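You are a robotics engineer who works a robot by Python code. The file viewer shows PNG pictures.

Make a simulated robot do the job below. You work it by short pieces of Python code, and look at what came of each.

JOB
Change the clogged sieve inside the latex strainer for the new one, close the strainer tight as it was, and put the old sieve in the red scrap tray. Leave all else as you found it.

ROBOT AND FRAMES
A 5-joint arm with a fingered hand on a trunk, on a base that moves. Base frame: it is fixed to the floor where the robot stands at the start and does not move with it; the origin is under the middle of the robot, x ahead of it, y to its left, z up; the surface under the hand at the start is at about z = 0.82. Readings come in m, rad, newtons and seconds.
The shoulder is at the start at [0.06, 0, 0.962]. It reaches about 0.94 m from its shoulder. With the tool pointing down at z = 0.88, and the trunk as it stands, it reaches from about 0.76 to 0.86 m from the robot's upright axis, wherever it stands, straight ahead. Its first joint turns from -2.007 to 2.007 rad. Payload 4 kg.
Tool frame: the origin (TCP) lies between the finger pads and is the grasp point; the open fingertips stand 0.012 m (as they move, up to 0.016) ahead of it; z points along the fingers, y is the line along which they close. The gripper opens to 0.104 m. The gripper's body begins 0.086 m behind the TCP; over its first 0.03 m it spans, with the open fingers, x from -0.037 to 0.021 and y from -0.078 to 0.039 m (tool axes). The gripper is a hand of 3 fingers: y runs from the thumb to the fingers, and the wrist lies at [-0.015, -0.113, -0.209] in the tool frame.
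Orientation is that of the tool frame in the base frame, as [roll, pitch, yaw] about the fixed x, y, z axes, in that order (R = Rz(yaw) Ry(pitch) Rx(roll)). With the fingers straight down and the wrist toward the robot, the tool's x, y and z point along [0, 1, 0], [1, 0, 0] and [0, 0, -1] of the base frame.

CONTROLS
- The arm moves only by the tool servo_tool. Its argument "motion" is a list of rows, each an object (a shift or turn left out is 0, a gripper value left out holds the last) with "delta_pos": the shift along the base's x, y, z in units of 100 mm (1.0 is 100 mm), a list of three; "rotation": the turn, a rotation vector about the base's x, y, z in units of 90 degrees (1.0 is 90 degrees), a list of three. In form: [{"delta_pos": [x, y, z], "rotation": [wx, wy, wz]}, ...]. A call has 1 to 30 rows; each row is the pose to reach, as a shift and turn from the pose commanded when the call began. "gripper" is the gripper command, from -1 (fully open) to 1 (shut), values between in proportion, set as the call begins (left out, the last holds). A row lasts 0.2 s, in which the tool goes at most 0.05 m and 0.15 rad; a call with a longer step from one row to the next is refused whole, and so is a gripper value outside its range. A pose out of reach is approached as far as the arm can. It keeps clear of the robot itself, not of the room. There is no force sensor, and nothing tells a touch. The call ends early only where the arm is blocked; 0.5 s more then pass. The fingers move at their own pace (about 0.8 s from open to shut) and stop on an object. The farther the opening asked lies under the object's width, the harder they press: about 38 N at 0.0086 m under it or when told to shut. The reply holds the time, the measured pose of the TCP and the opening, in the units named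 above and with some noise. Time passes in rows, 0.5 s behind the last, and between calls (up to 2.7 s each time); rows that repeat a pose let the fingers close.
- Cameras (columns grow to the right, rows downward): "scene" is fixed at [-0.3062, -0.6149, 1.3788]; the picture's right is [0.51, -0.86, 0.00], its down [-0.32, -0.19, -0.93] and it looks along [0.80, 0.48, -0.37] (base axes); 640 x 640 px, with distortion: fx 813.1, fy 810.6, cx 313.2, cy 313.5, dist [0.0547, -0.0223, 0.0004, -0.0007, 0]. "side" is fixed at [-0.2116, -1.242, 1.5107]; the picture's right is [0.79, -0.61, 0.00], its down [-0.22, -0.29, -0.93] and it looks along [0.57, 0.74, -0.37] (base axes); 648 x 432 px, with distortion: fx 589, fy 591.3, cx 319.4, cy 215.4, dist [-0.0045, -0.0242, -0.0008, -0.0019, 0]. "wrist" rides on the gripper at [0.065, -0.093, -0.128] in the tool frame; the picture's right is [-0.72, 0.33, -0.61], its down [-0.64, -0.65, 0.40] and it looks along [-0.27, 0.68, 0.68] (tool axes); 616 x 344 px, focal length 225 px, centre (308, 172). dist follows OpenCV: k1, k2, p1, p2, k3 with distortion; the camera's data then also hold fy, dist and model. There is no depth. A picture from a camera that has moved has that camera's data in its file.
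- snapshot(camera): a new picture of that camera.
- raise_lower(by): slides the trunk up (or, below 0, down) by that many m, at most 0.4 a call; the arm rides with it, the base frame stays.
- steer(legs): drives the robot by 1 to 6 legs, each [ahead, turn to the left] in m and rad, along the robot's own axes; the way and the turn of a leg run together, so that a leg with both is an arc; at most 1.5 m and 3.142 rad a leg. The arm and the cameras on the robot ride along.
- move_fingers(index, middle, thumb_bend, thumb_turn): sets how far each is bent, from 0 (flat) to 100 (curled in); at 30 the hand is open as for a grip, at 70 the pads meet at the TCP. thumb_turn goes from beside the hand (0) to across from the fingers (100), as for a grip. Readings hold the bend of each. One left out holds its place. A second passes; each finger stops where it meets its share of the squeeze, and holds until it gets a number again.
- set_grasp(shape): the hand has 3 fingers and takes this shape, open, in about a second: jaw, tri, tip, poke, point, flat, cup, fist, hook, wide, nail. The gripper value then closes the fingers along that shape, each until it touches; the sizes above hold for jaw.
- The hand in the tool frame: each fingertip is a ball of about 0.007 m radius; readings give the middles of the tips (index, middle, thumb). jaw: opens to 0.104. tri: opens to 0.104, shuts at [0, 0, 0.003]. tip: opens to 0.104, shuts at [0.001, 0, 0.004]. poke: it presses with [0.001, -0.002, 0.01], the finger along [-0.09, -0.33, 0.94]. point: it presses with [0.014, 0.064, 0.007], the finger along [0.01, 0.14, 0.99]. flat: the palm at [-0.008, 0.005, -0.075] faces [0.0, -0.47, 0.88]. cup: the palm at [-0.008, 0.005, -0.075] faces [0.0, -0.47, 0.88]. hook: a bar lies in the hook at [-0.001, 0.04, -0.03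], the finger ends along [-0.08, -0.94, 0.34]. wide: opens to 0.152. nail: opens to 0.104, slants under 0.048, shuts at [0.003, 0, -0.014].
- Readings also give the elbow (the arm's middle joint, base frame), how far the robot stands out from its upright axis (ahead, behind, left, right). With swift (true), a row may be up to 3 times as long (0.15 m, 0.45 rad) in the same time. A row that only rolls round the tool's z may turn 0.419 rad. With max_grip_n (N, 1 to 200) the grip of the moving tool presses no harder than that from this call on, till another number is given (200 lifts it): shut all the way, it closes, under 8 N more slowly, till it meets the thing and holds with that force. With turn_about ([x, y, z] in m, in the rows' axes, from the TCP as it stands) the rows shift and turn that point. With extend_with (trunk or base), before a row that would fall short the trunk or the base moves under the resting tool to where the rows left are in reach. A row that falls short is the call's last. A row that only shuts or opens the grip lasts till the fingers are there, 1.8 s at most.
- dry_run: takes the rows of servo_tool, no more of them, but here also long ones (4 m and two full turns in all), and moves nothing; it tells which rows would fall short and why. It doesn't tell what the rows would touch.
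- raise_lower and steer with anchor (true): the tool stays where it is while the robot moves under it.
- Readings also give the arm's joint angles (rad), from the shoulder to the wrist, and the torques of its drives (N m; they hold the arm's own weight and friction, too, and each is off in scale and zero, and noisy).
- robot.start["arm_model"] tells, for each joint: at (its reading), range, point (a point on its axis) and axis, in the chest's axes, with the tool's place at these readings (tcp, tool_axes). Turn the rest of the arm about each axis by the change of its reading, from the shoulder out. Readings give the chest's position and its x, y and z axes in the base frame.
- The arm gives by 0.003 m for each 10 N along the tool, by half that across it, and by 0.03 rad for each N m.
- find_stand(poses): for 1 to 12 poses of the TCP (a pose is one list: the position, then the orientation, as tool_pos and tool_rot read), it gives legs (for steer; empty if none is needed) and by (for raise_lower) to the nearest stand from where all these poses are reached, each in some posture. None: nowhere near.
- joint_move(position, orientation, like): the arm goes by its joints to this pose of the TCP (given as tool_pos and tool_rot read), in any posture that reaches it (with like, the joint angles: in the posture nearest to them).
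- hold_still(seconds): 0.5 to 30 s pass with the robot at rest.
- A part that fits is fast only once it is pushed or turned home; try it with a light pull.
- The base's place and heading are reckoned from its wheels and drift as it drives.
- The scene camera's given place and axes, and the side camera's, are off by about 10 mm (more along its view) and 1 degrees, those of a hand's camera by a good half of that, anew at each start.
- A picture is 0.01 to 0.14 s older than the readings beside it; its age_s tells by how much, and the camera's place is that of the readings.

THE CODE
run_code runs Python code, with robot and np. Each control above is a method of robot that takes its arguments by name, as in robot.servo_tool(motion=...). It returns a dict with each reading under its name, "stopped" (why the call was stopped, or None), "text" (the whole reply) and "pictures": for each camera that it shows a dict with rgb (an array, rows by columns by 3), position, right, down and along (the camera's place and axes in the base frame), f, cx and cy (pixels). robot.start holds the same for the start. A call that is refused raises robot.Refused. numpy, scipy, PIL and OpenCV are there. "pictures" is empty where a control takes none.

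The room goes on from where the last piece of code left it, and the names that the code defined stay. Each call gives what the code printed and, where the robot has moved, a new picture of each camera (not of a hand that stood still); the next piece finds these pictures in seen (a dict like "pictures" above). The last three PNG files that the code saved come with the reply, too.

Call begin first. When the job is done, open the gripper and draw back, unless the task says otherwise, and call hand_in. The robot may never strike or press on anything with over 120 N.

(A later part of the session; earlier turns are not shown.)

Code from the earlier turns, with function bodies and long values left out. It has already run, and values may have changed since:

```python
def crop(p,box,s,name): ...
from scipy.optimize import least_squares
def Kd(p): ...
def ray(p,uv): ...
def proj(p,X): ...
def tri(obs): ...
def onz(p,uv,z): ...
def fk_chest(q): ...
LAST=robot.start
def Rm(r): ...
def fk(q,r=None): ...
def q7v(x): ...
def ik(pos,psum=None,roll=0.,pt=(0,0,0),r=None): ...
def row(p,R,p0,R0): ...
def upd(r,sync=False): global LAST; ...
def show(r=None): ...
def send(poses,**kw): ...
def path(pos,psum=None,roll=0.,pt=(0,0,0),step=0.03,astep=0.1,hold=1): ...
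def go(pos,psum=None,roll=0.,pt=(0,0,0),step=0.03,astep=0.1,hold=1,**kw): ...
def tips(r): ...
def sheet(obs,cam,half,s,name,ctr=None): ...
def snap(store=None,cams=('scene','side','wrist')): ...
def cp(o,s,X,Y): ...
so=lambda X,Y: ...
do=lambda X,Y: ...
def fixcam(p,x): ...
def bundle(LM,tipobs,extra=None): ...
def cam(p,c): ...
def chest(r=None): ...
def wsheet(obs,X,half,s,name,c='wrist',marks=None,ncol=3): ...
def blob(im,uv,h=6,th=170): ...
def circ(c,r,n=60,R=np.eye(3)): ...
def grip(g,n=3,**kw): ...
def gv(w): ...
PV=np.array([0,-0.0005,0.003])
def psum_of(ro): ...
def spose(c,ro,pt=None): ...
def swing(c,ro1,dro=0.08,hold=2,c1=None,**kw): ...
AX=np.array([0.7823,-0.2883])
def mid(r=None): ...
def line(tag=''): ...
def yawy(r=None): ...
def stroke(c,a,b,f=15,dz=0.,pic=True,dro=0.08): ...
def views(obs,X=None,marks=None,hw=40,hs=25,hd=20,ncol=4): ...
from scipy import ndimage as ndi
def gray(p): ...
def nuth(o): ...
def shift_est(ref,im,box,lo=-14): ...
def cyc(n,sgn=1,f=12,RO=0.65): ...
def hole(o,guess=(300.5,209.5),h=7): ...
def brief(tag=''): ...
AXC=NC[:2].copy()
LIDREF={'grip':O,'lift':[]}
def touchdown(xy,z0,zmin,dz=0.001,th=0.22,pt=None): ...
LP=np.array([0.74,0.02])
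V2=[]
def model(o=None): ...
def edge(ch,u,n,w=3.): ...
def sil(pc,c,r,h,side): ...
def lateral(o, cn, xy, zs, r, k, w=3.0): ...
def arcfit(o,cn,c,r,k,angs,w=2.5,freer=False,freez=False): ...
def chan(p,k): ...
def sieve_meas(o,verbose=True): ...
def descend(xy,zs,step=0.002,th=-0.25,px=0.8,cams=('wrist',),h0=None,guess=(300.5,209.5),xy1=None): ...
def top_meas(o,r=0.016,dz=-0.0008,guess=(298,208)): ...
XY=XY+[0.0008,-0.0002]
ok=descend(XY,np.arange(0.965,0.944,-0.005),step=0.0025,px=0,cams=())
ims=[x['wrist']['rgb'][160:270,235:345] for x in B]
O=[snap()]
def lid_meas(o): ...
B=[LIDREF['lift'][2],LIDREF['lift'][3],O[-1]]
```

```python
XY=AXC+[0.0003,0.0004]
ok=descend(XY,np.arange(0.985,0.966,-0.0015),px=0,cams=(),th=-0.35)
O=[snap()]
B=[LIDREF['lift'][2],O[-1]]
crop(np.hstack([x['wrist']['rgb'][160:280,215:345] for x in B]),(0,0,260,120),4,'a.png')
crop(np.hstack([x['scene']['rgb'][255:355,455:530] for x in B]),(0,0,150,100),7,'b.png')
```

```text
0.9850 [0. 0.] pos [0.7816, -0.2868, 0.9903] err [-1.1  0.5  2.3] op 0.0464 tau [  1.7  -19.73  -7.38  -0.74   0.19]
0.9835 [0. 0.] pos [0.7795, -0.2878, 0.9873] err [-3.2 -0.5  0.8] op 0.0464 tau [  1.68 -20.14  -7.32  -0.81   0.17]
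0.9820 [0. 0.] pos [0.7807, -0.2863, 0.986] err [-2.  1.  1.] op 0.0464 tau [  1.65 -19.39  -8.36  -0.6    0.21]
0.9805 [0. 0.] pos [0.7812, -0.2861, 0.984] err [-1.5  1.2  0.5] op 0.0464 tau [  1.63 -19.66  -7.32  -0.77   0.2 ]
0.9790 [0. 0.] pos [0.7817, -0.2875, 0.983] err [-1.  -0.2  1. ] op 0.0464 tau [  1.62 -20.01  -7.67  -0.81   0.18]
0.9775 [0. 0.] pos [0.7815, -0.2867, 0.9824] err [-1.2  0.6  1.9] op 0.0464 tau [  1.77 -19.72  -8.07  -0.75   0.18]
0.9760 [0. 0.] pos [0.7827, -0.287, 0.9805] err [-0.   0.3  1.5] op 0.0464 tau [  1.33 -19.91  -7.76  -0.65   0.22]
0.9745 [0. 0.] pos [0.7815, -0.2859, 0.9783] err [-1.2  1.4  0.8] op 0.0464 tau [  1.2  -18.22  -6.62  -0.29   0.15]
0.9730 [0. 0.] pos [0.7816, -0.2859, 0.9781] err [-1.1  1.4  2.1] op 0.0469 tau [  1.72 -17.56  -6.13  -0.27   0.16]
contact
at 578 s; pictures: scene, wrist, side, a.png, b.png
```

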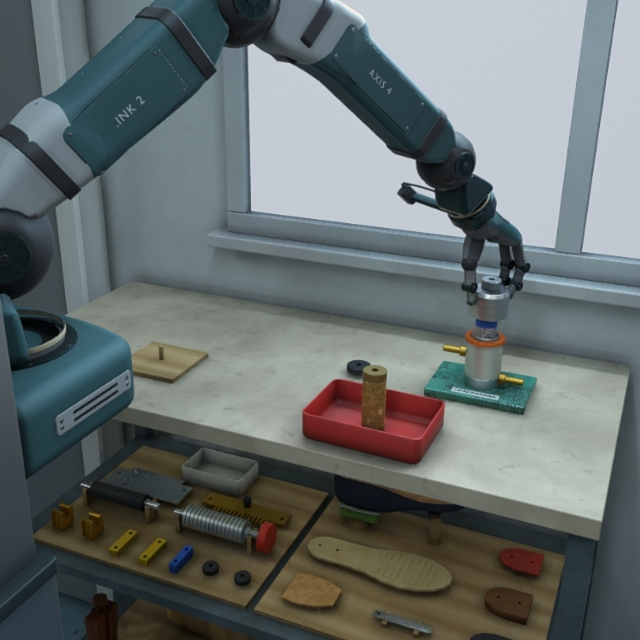

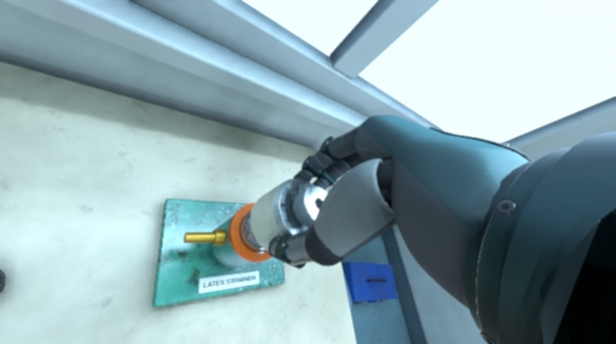

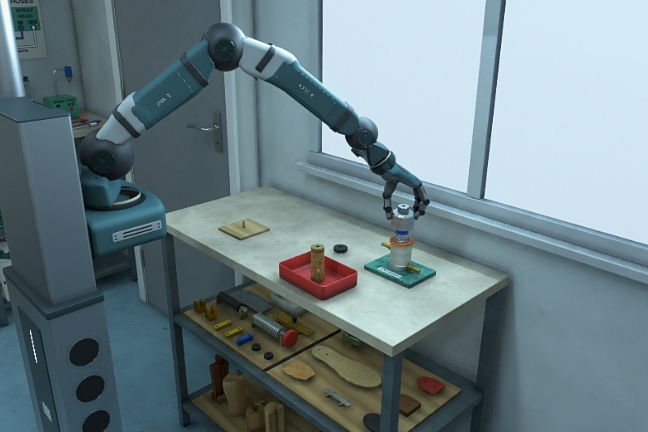

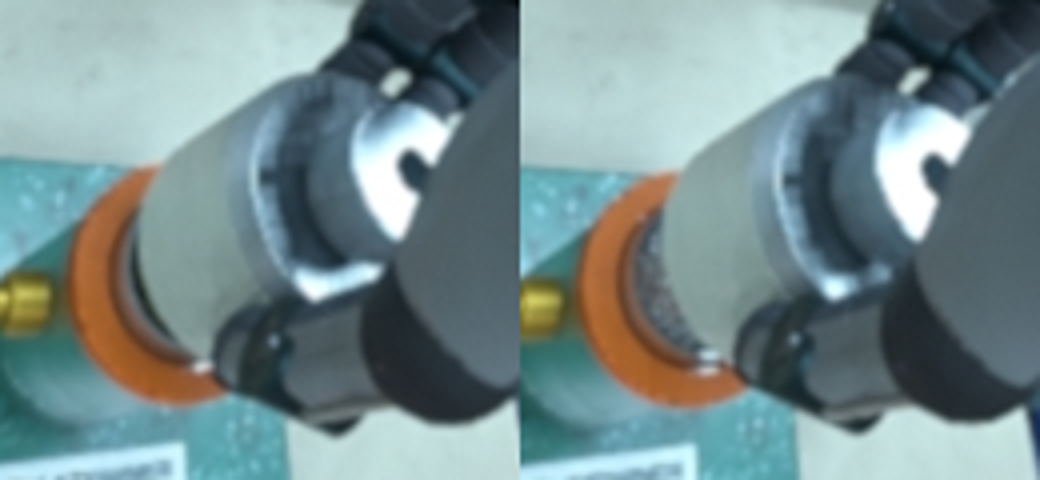

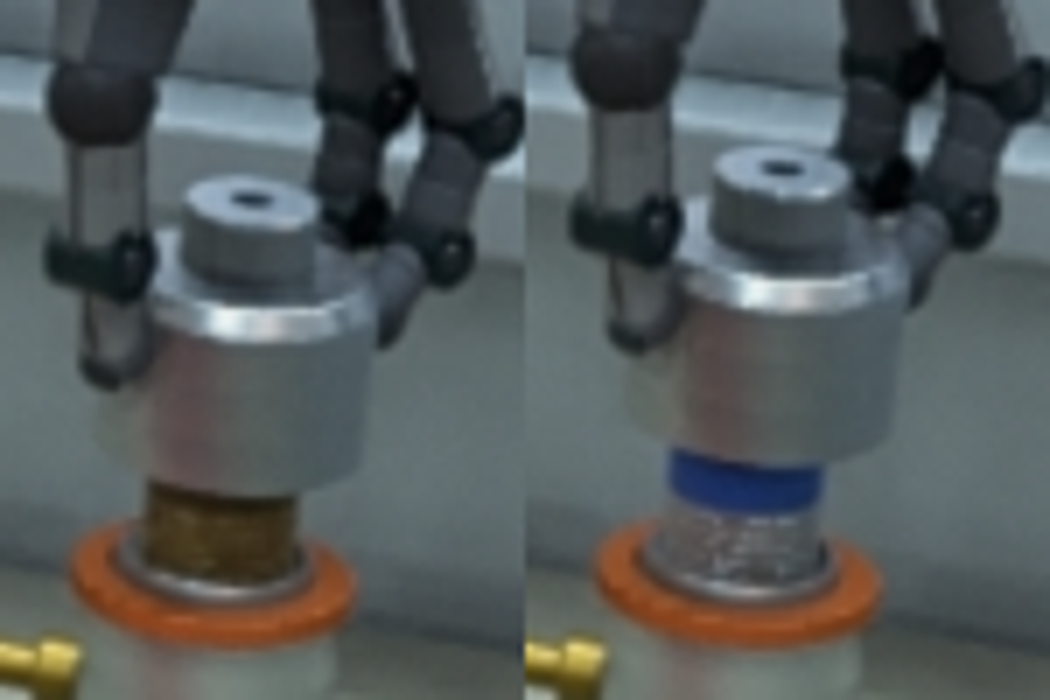

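```python
def shift2(ref,im,box,s0,rng=3):
    x0,y0,x1,y1=box;Y,X=np.mgrid[y0:y1,x0:x1].astype(float);a=ndi.gaussian_filter(ref,0.6)[y0:y1,x0:x1];im=ndi.gaussian_filter(im,0.6);cf=ndi.spline_filter(im)
    def f(s):
        b=ndi.map_coordinates(cf,[Y+s[1],X+s[0]],order=3,prefilter=False);return ((b-b.mean())/b.std()-(a-a.mean())/a.std()).ravel()
    best=min((least_squares(f,np.array(s0)+[0,d],diff_step=None,x_scale=1) for d in (-1.5,0,1.5)),key=lambda s:s.cost)
    return best.x,best.fun.std()
LR=LIDREF['lift'][2]
def lid_off(o,ref=LR):
    z0=ref['r']['tool_pos'][2]+0.0215;dz=o['r']['tool_pos'][2]-ref['r']['tool_pos'][2];A=[];y=[]
    for cn,hx,hy0,hy1,wt in (('scene',7,3,4,1),('side',5,2,3,.5)):
        pc=cam(o[cn],cn);u0,u1=proj(pc,[[*AX,z0],[*AX,z0+dz]]);k=np.round(u0).astype(int)
        s,e=shift2(gray(ref[cn]),gray(o[cn]),(k[0]-hx,k[1]-hy0+1,k[0]+hx+1,k[1]+hy1+1),u1-u0)
        o_,v=ray(pc,u0+s);l=np.array([v[1],-v[0]]);l/=np.linalg.norm(l);A.append(l*wt);y.append((o_[:2]-AX)@l*1e3*wt);print(cn,s.round(2),round(e,2),round(y[-1]/wt,2),end='; ')
    g=arcfit(o,'wrist',[*AX,0.908],0.03,'orange',np.arange(-60,61,6))
    h=hole(o,(318,202),4);pc=cam(o['wrist'],'wrist');tp=onz(pc,h,z0+dz)
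    print('gasket',((g[0][:2]-AX)*1e3).round(2),'hole px',h.round(2),((tp[:2]-AX)*1e3).round(2),'lat',((tp[:2]-g[0][:2])@[0.894,0.446]*1e3).round(2),o['r']['tool_pos'])
for o in LIDREF['lift'][2:4]+O: lid_off(o)
```

```text
scene [0. 0.] 0.0 0.04; side [0. 0.] 0.0 -0.02; gasket [-1.02  1.06] hole px [318.09 201.73] [ 0.   -1.59] lat -0.27 [0.7827, -0.2875, 0.9713]
scene [  1.1  -11.52] 0.17 -0.01; side [ 0.27 -7.01] 0.31 -0.45; gasket [-0.63 -0.26] hole px [318.54 202.63] [-0.72 -4.86] lat -2.13 [0.7815, -0.2871, 0.9884]
scene [ 0.81 -4.33] 0.15 0.59; side [ 0.21 -2.58] 0.22 0.08; gasket [-1.18 -0.22] hole px [318.83 202.84] [-1.28 -4.07] lat -1.81 [0.7816, -0.2859, 0.9781]
at 578 s; pictures: none, as the robot has not moved
```

```python
go((*XY,0.978),pt=PV,hold=1);XY=XY+[0.0010,0.0005];go((*XY,0.977),pt=PV,hold=2);brief();o=snap();lid_off(o)
for z in (0.9755,0.974,0.9725,0.971,0.9695):
    ok=descend(XY,[z],px=0,cams=(),th=-0.4);o=snap();lid_off(o)
    if not ok: break
```

```text
pos [0.7837, -0.2865, 0.9806] err [-0.   0.3  0.6] op 0.0469 tau [  1.53 -20.09  -7.39  -0.79   0.12]
scene [ 0.85 -6.22] 0.24 0.38; side [ 0.44 -3.77] 0.3 0.46; gasket [-0.64 -0.2 ] hole px [318.62 202.81] [ 0.55 -4.06] lat -0.65 [0.7837, -0.2865, 0.9806]
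0.9755 [0. 0.] pos [0.7839, -0.2868, 0.9793] err [0.2 0.  0.8] op 0.0469 tau [  1.88 -20.15  -7.53  -0.67   0.16]
scene [ 1.01 -4.9 ] 0.15 0.79; side [ 0.58 -3.  ] 0.24 0.91; gasket [-0.21  0.52] hole px [318.51 202.78] [ 0.9  -2.52] lat -0.36 [0.7839, -0.2868, 0.9793]
0.9740 [0. 0.] pos [0.7828, -0.2871, 0.9775] err [-0.9 -0.3  0.5] op 0.0469 tau [  1.37 -19.87  -7.61  -0.75   0.12]
scene [ 0.89 -4.27] 0.13 0.71; side [ 0.6  -2.58] 0.25 1.04; gasket [-1.25  0.88] hole px [318.58 202.81] [ 0.26 -2.97] lat -0.37 [0.7828, -0.2871, 0.9775]
0.9725 [0. 0.] pos [0.7836, -0.2874, 0.9767] err [-0.1 -0.6  1.2] op 0.0469 tau [  1.56 -19.93  -7.52  -0.74   0.19]
scene [ 0.76 -3.4 ] 0.15 0.64; side [ 0.57 -1.92] 0.23 1.05; gasket [-1.04  0.65] hole px [318.53 202.74] [ 0.02 -2.12] lat -0.29 [0.7836, -0.2874, 0.9767]
0.9710 [0. 0.] pos [0.7821, -0.2862, 0.9749] err [-1.6  0.6  0.9] op 0.0469 tau [  1.78 -19.48  -7.33  -0.67   0.15]
scene [ 0.16 -2.02] 0.28 -0.02; side [ 0.14 -1.35] 0.22 0.12; gasket [-1.96  0.05] hole px [318.43 202.75] [-1.02 -2.64] lat -0.36 [0.7821, -0.2862, 0.9749]
0.9695 [0. 0.] pos [0.7828, -0.2859, 0.9731] err [-0.9  0.9  0.6] op 0.0469 tau [  1.55 -19.7   -8.09  -0.6    0.21]
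scene [ 0.26 -0.77] 0.09 0.3; side [ 0.17 -0.56] 0.25 0.31; gasket [-2.61  0.8 ] hole px [318.47 202.53] [-1.6  -1.34] lat -0.06 [0.7828, -0.2859, 0.9731]
at 582 s; pictures: scene, wrist, side
```

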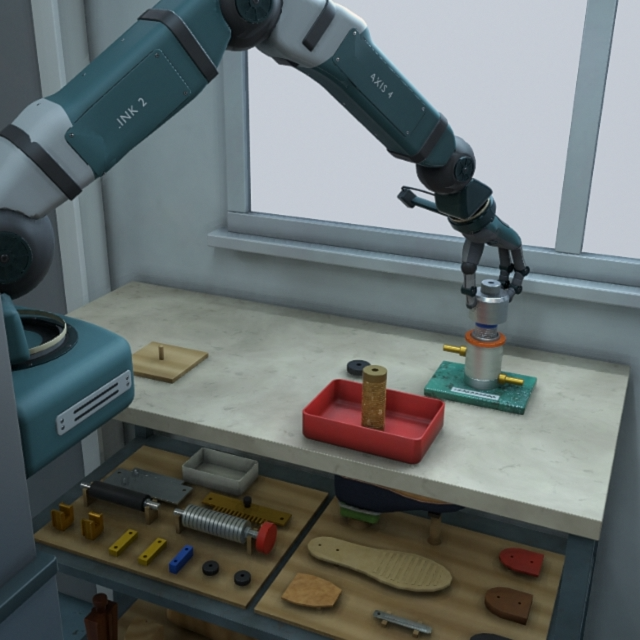

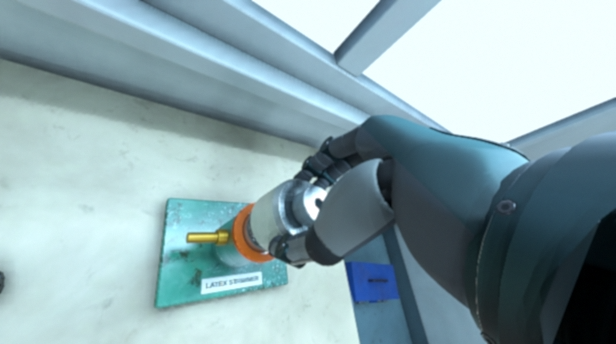

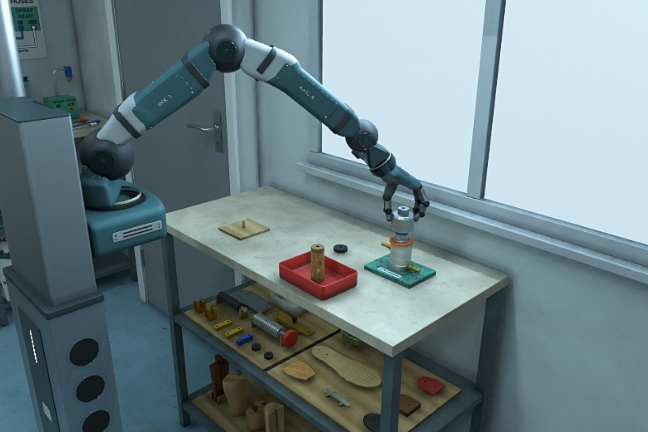

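```python
ok=descend(XY,np.arange(0.966,0.944,-0.003),px=0,cams=(),th=-0.3)
if ok: z=touchdown(XY,0.943,0.933,th=0.33);print(z)
O=[snap()]
B=[LIDREF['grip'][1],O[-1]]
crop(np.hstack([x['wrist']['rgb'][160:280,215:345] for x in B]),(0,0,260,120),4,'a.png')
crop(np.hstack([x['scene']['rgb'][275:365,455:530] for x in B]),(0,0,150,90),8,'b.png')
```

```text
0.9660 [0. 0.] pos [0.7831, -0.287, 0.9705] err [-0.6 -0.2  1.5] op 0.0469 tau [  1.92 -19.96  -7.25  -0.56   0.14]
0.9630 [0. 0.] pos [0.783, -0.2857, 0.9667] err [-0.7  1.1  0.7] op 0.0462 tau [  1.96 -20.08  -7.03  -0.79   0.16]
0.9600 [0. 0.] pos [0.7817, -0.286, 0.9641] err [-2.   0.8  1.1] op 0.0461 tau [  1.85 -19.59  -7.18  -0.8    0.16]
0.9570 [0. 0.] pos [0.7815, -0.2868, 0.9605] err [-2.2  0.   0.5] op 0.0461 tau [  1.98 -19.72  -7.67  -0.84   0.12]
0.9540 [0. 0.] pos [0.783, -0.2857, 0.9591] err [-0.7  1.1  2.1] op 0.0461 tau [  1.82 -18.48  -7.16  -0.61   0.12]
0.9510 [0. 0.] pos [0.7831, -0.2856, 0.9587] err [-0.6  1.2  4.7] op 0.0461 tau [  1.91 -16.92  -5.01  -0.09   0.15]
contact
at 587 s; pictures: scene, wrist, side, a.png, b.png
```

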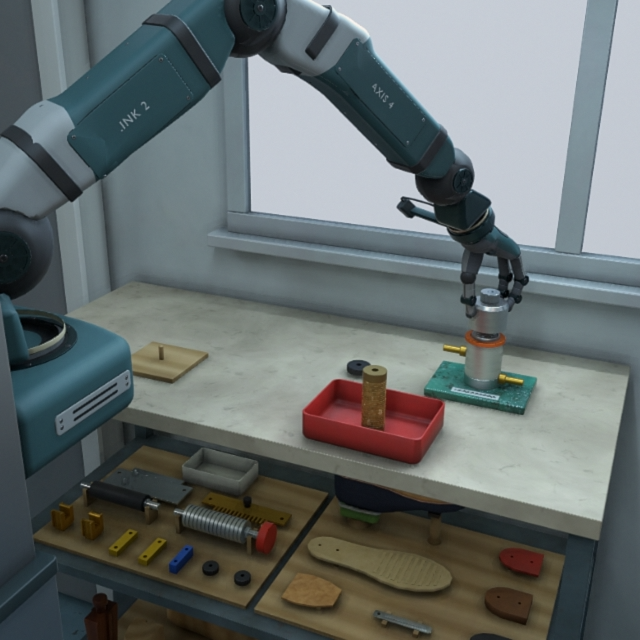

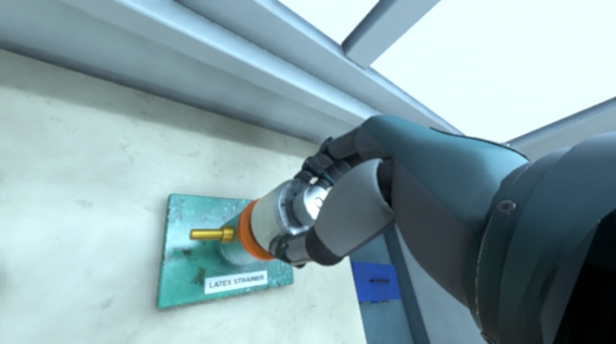

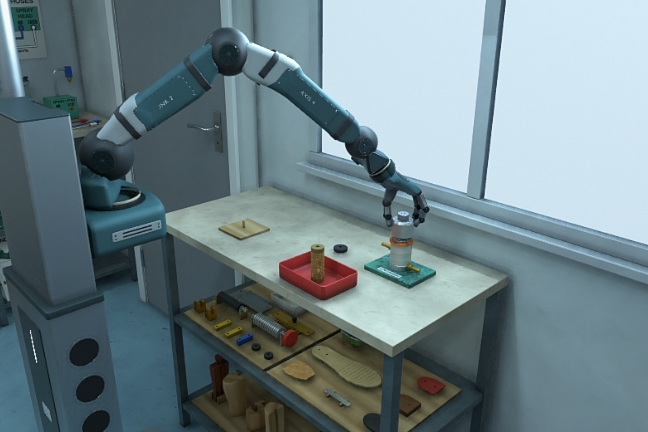

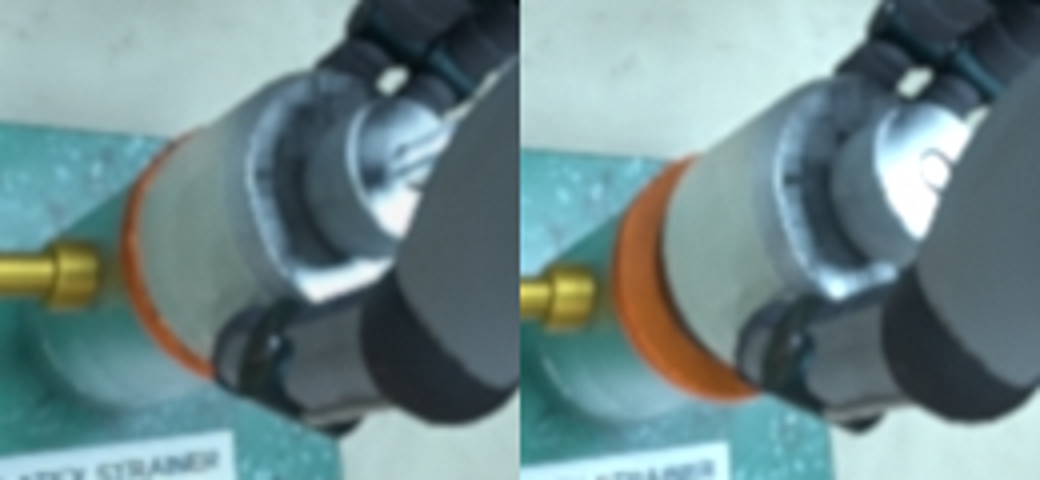

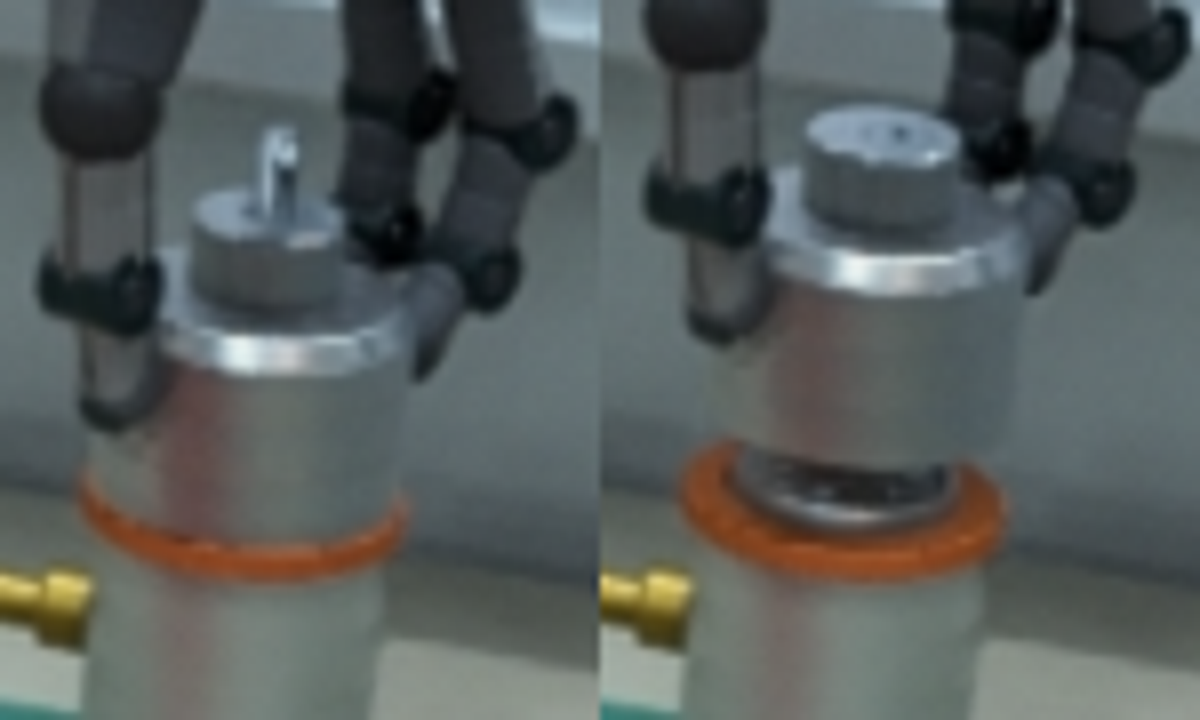

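```python
go((*XY,0.958),pt=PV,hold=2);brief();o=snap();lid_off(o);lid_off(LIDREF['lift'][1])
grip(1,3,max_grip_n=6);brief()
XY=XY+[-0.0005,-0.0005]
go((*XY,0.9575),pt=PV,hold=2);brief()
ok=descend(XY,np.arange(0.956,0.9475,-0.0015),px=0,cams=(),th=-0.3)
O=[snap()]
B=[LIDREF['lift'][1],o,O[-1]]
crop(np.hstack([x['wrist']['rgb'][160:280,215:345] for x in B]),(0,0,390,120),4,'a.png')
crop(np.hstack([x['scene']['rgb'][275:365,455:530] for x in B]),(0,0,225,90),7,'b.png')
```

```text
pos [0.7829, -0.2867, 0.9605] err [-0.8  0.1 -0.5] op 0.046 tau [  1.86 -20.86  -7.49  -0.72   0.09]
scene [-0.19  6.89] 0.27 0.72; side [0.   4.03] 0.21 0.61; gasket [-1.33  0.34] hole px [320.89 202.78] [ 0.2  -5.27] lat -1.13 [0.7829, -0.2867, 0.9605]
scene [-1.48  8.83] 0.56 -0.83; side [-0.56  5.15] 0.49 -0.59; gasket [-1.42  0.77] hole px [320.91 205.67] [-2.47 -4.84] lat -3.44 [0.7816, -0.2869, 0.957]
 pos [0.7832, -0.2867, 0.9608] err [-0.5  0.1 -0.2] op 0.0465 tau [  2.05 -19.82  -7.4   -0.64   0.16]
 pos [0.7826, -0.2871, 0.9602] err [-0.6  0.2 -0.3] op 0.0465 tau [  2.96 -19.59  -7.34  -0.56   0.1 ]
0.9560 [0. 0.] pos [0.7827, -0.2865, 0.9606] err [-0.5  0.8  1.6] op 0.0465 tau [  1.83 -19.88  -7.49  -0.68   0.15]
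0.9545 [0. 0.] pos [0.7836, -0.2874, 0.9596] err [ 0.4 -0.1  2.1] op 0.0465 tau [  2.2  -18.92  -6.46  -0.52   0.13]
0.9530 [0. 0.] pos [0.7834, -0.2875, 0.9592] err [ 0.2 -0.2  3.2] op 0.0468 tau [  2.94 -17.04  -4.84   0.06   0.05]
contact
at 591 s; pictures: scene, wrist, side, a.png, b.png
```

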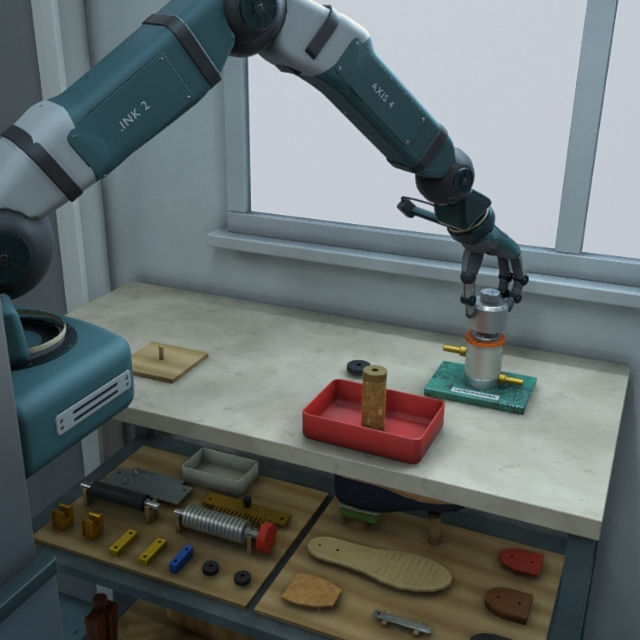

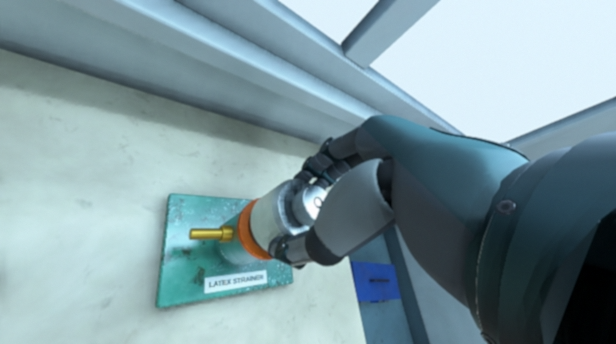

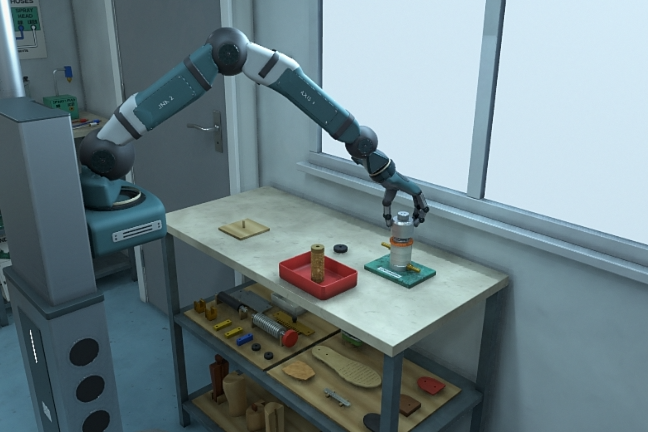

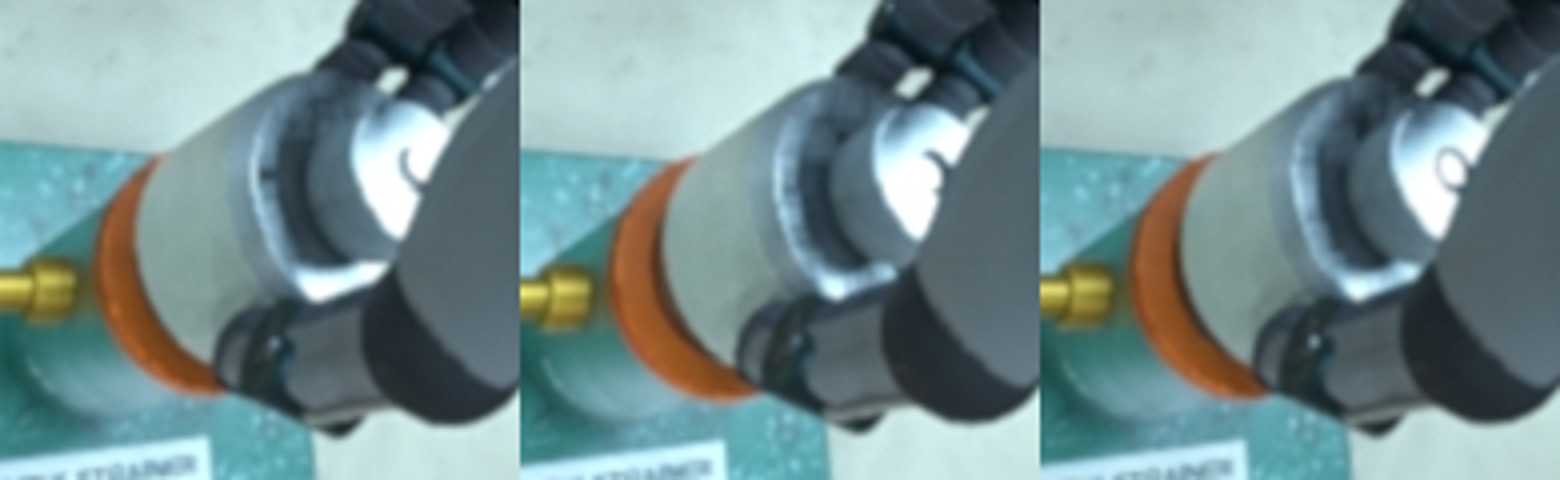

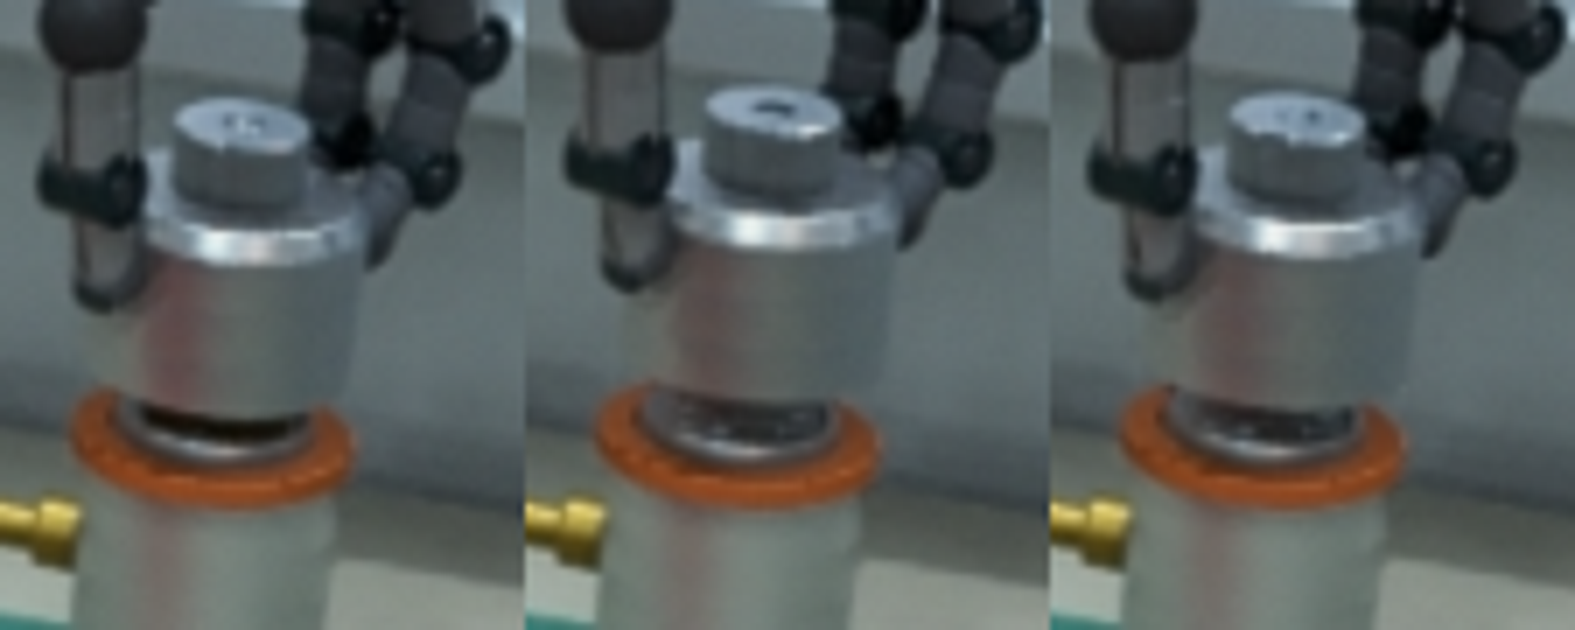

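```python
go((*XY,0.959),pt=PV,hold=1);XY=XY+[-0.0003,0.0015]
go((*XY,0.958),pt=PV,hold=2);brief();o=snap();lid_off(o)
for z in np.arange(0.9565,0.948,-0.0015):
    ok=descend(XY,[z],px=0,cams=(),th=-0.35);O=[snap()];lid_off(O[-1])
    if not ok: break
B=[LIDREF['lift'][1],o,O[-1]]
crop(np.hstack([x['wrist']['rgb'][160:280,215:345] for x in B]),(0,0,390,120),4,'a.png')
crop(np.hstack([x['scene']['rgb'][275:365,455:530] for x in B]),(0,0,225,90),7,'b.png')
```

```text
pos [0.7818, -0.2857, 0.9621] err [-1.1  0.1  1.1] op 0.0468 tau [  1.35 -19.5   -7.58  -0.53   0.2 ]
scene [-0.85  6.77] 0.33 -0.23; side [-0.39  4.03] 0.21 -0.36; gasket [-0.03  0.31] hole px [321.2  203.71] [-0.2  -4.19] lat -2.16 [0.7818, -0.2857, 0.9621]
0.9565 [0. 0.] pos [0.7816, -0.2851, 0.9601] err [-1.3  0.7  0.6] op 0.0469 tau [  1.5  -19.74  -7.61  -0.64   0.17]
scene [-0.93  7.55] 0.42 -0.23; side [-0.53  4.3 ] 0.48 -0.65; gasket [-1.49  0.87] hole px [321.82 204.74] [-1.94 -4.36] lat -2.73 [0.7816, -0.2851, 0.9601]
0.9550 [0. 0.] pos [0.7822, -0.2851, 0.9606] err [-0.7  0.7  2.6] op 0.0466 tau [  2.31 -18.66  -6.63  -0.15   0.09]
contact
scene [-0.8   8.06] 0.54 0.02; side [-0.47  4.63] 0.59 -0.44; gasket [-1.67  0.67] hole px [321.66 205.26] [-3.06 -4.1 ] lat -3.37 [0.7822, -0.2851, 0.9606]
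at 593 s; pictures: scene, wrist, side, a.png, b.png
```

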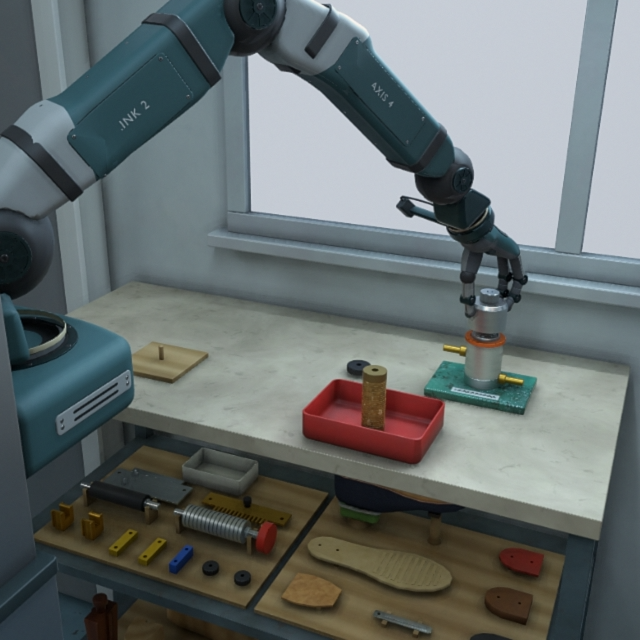

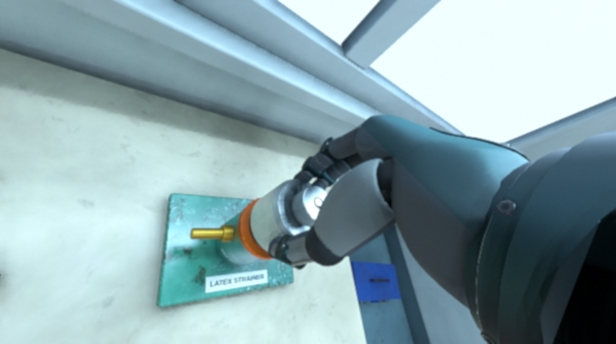

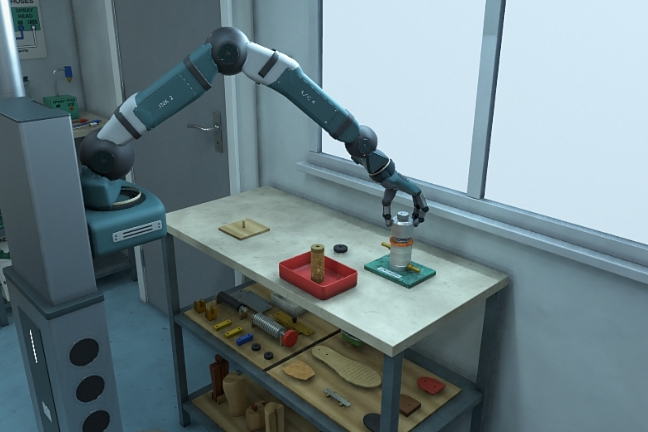

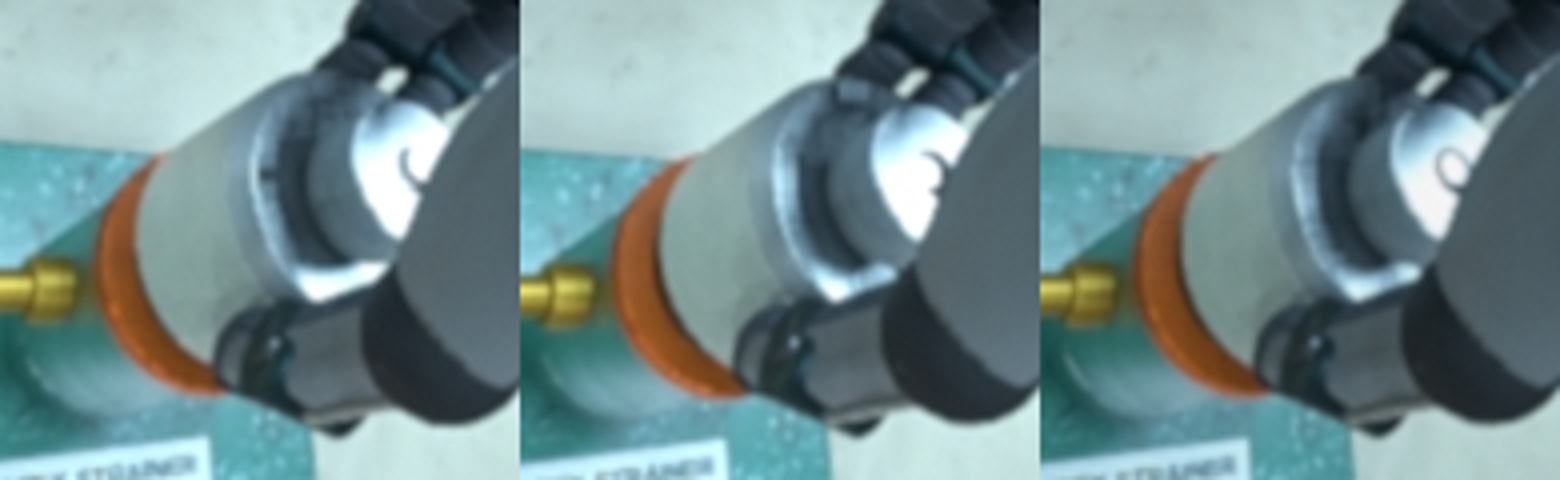

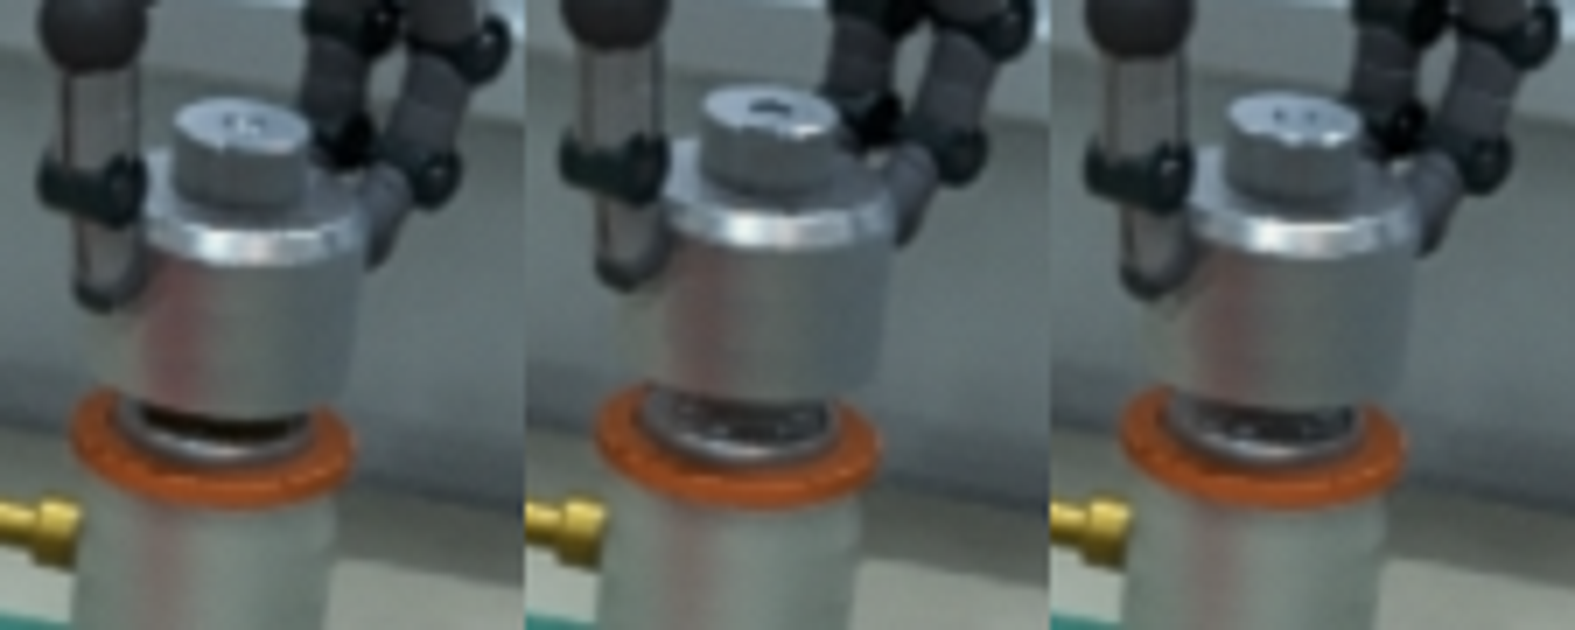

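```python
C0=XY+[0.0002,0.0003];found=None
zc=0.9548
for k in range(24):
    rad=0.0008+0.0016*k/23;a=np.pi/2+k*2*np.pi/8
    p=C0+rad*np.array([np.cos(a),np.sin(a)])
    go((*p,zc),pt=PV,hold=0);brief('%d %s'%(k,((p-C0)*1e3).round(1)))
    if LAST['tool_pos'][2]<0.9585 and LAST['joint torques'][5]<-0.45: found=p;break
print(found)
O=[snap()];B=[LIDREF['lift'][1],O[-1]]
crop(np.hstack([x['wrist']['rgb'][160:280,215:345] for x in B]),(0,0,260,120),4,'a.png')
crop(np.hstack([x['scene']['rgb'][275:365,455:530] for x in B]),(0,0,150,90),7,'b.png')
```

```text
0 [0.  0.8] pos [0.7823, -0.2847, 0.9593] err [-0.8  0.   1.5] op 0.047 tau [  0.75 -19.27  -6.43  -0.31   0.2 ]
1 [-0.6  0.6] pos [0.7822, -0.2846, 0.9593] err [-0.3  0.3  1.5] op 0.0467 tau [  0.49 -18.41  -5.55  -0.13   0.19]
2 [-0.9  0. ] pos [0.782, -0.2848, 0.9592] err [-0.2  0.7  1.4] op 0.0467 tau [  2.67 -17.78  -5.87  -0.02   0.08]
3 [-0.7 -0.7] pos [0.782, -0.2849, 0.9592] err [-0.4  1.4  1.4] op 0.0467 tau [  3.08 -18.23  -5.45  -0.09   0.07]
4 [ 0.  -1.1] pos [0.7821, -0.286, 0.9599] err [-1.   0.6  2.1] op 0.0468 tau [  2.15 -19.14  -6.22  -0.57   0.17]
5 [ 0.8 -0.8] pos [0.7829, -0.2854, 0.9581] err [-1.1  0.9  0.3] op 0.0468 tau [  1.29 -19.78  -7.63  -0.84   0.26]
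[ 0.7835 -0.2861]
at 596 s; pictures: scene, wrist, side, a.png, b.png
```

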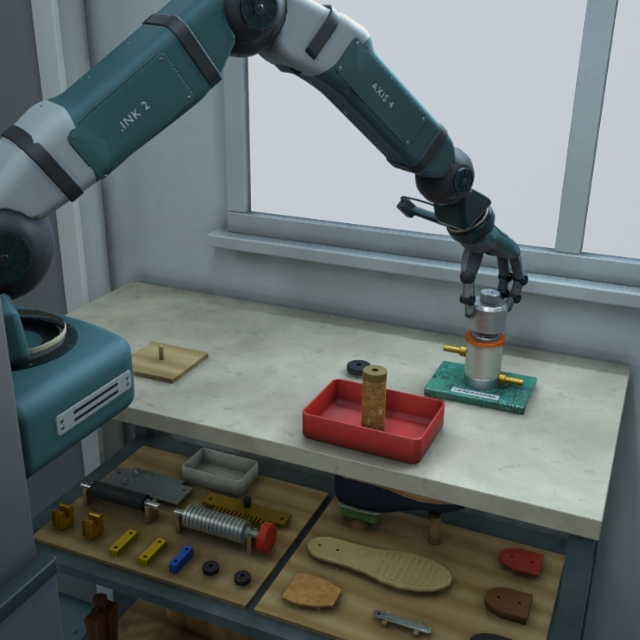

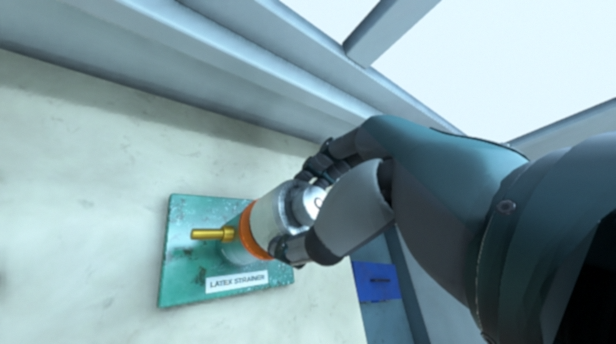

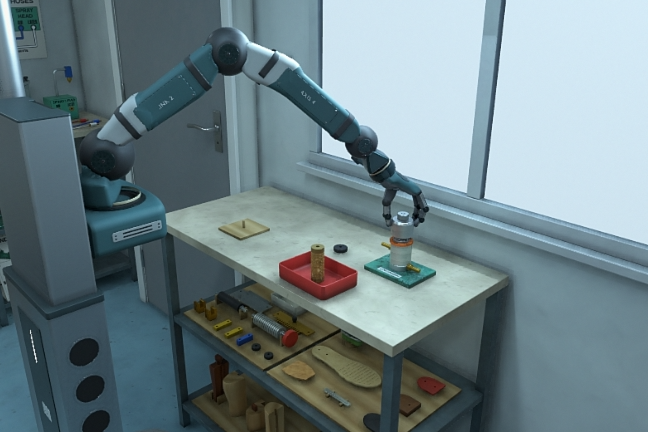

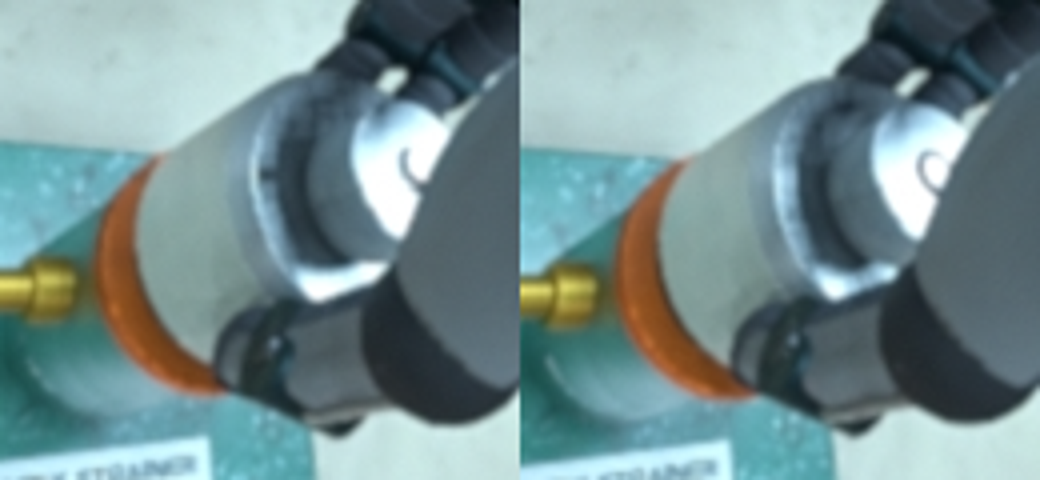

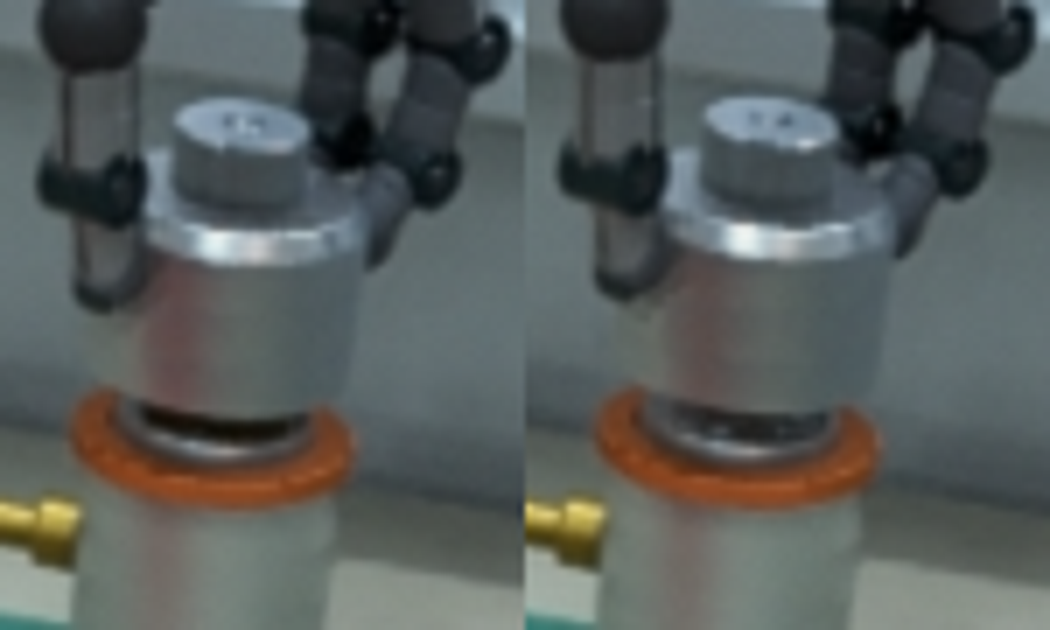

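```python
XY=found
ok=descend(XY,np.arange(0.9533,0.9335,-0.0015),px=0,cams=(),th=-0.3)
O=[snap()]
B=[LIDREF['grip'][1],O[-1]]
crop(np.hstack([x['wrist']['rgb'][160:280,215:345] for x in B]),(0,0,260,120),4,'a.png')
crop(np.hstack([x['scene']['rgb'][275:365,455:530] for x in B]),(0,0,150,90),8,'b.png')
```

```text
0.9533 [0. 0.] pos [0.7824, -0.286, 0.9571] err [-1.6  0.3  0.8] op 0.0468 tau [  1.89 -20.67  -7.23  -0.66   0.18]
0.9518 [0. 0.] pos [0.7813, -0.2867, 0.955] err [-2.7 -0.4  0.2] op 0.0468 tau [  1.4  -20.04  -7.82  -0.82   0.22]
0.9503 [0. 0.] pos [0.7831, -0.2862, 0.9549] err [-0.9  0.1  1.6] op 0.0468 tau [  1.62 -19.52  -7.4   -0.73   0.22]
0.9488 [0. 0.] pos [0.7828, -0.2857, 0.9533] err [-1.2  0.6  1.5] op 0.0472 tau [  1.75 -20.08  -7.41  -0.74   0.16]
0.9473 [0. 0.] pos [0.7813, -0.2844, 0.9498] err [-2.7  1.9 -0.5] op 0.0473 tau [  1.65 -20.09  -7.28  -0.75   0.21]
0.9458 [0. 0.] pos [0.7833, -0.2863, 0.9495] err [-0.7  0.   0.7] op 0.0473 tau [  1.72 -20.57  -7.49  -0.63   0.26]
0.9443 [0. 0.] pos [0.7809, -0.2859, 0.9479] err [-3.1  0.4  0.6] op 0.0473 tau [  1.35 -20.35  -7.89  -0.78   0.16]
0.9428 [0. 0.] pos [0.7821, -0.2863, 0.9463] err [-1.9  0.   0.5] op 0.0473 tau [  1.49 -20.53  -7.54  -0.66   0.2 ]
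0.9413 [0. 0.] pos [0.7828, -0.2855, 0.9445] err [-1.2  0.8  0.2] op 0.0472 tau [  1.71 -20.26  -7.38  -0.73   0.15]
0.9398 [0. 0.] pos [0.7836, -0.2857, 0.9442] err [-0.4  0.6  1.4] op 0.0472 tau [  1.86 -20.13  -8.08  -0.67   0.07]
0.9383 [0. 0.] pos [0.7828, -0.286, 0.9444] err [-1.2  0.3  3.1] op 0.0472 tau [  1.37 -19.47  -6.44  -0.55   0.13]
0.9368 [0. 0.] pos [0.7828, -0.286, 0.9439] err [-1.2  0.3  4.1] op 0.0473 tau [  1.2  -17.63  -5.46  -0.09   0.16]
contact
at 603 s; pictures: scene, wrist, side, a.png, b.png
```

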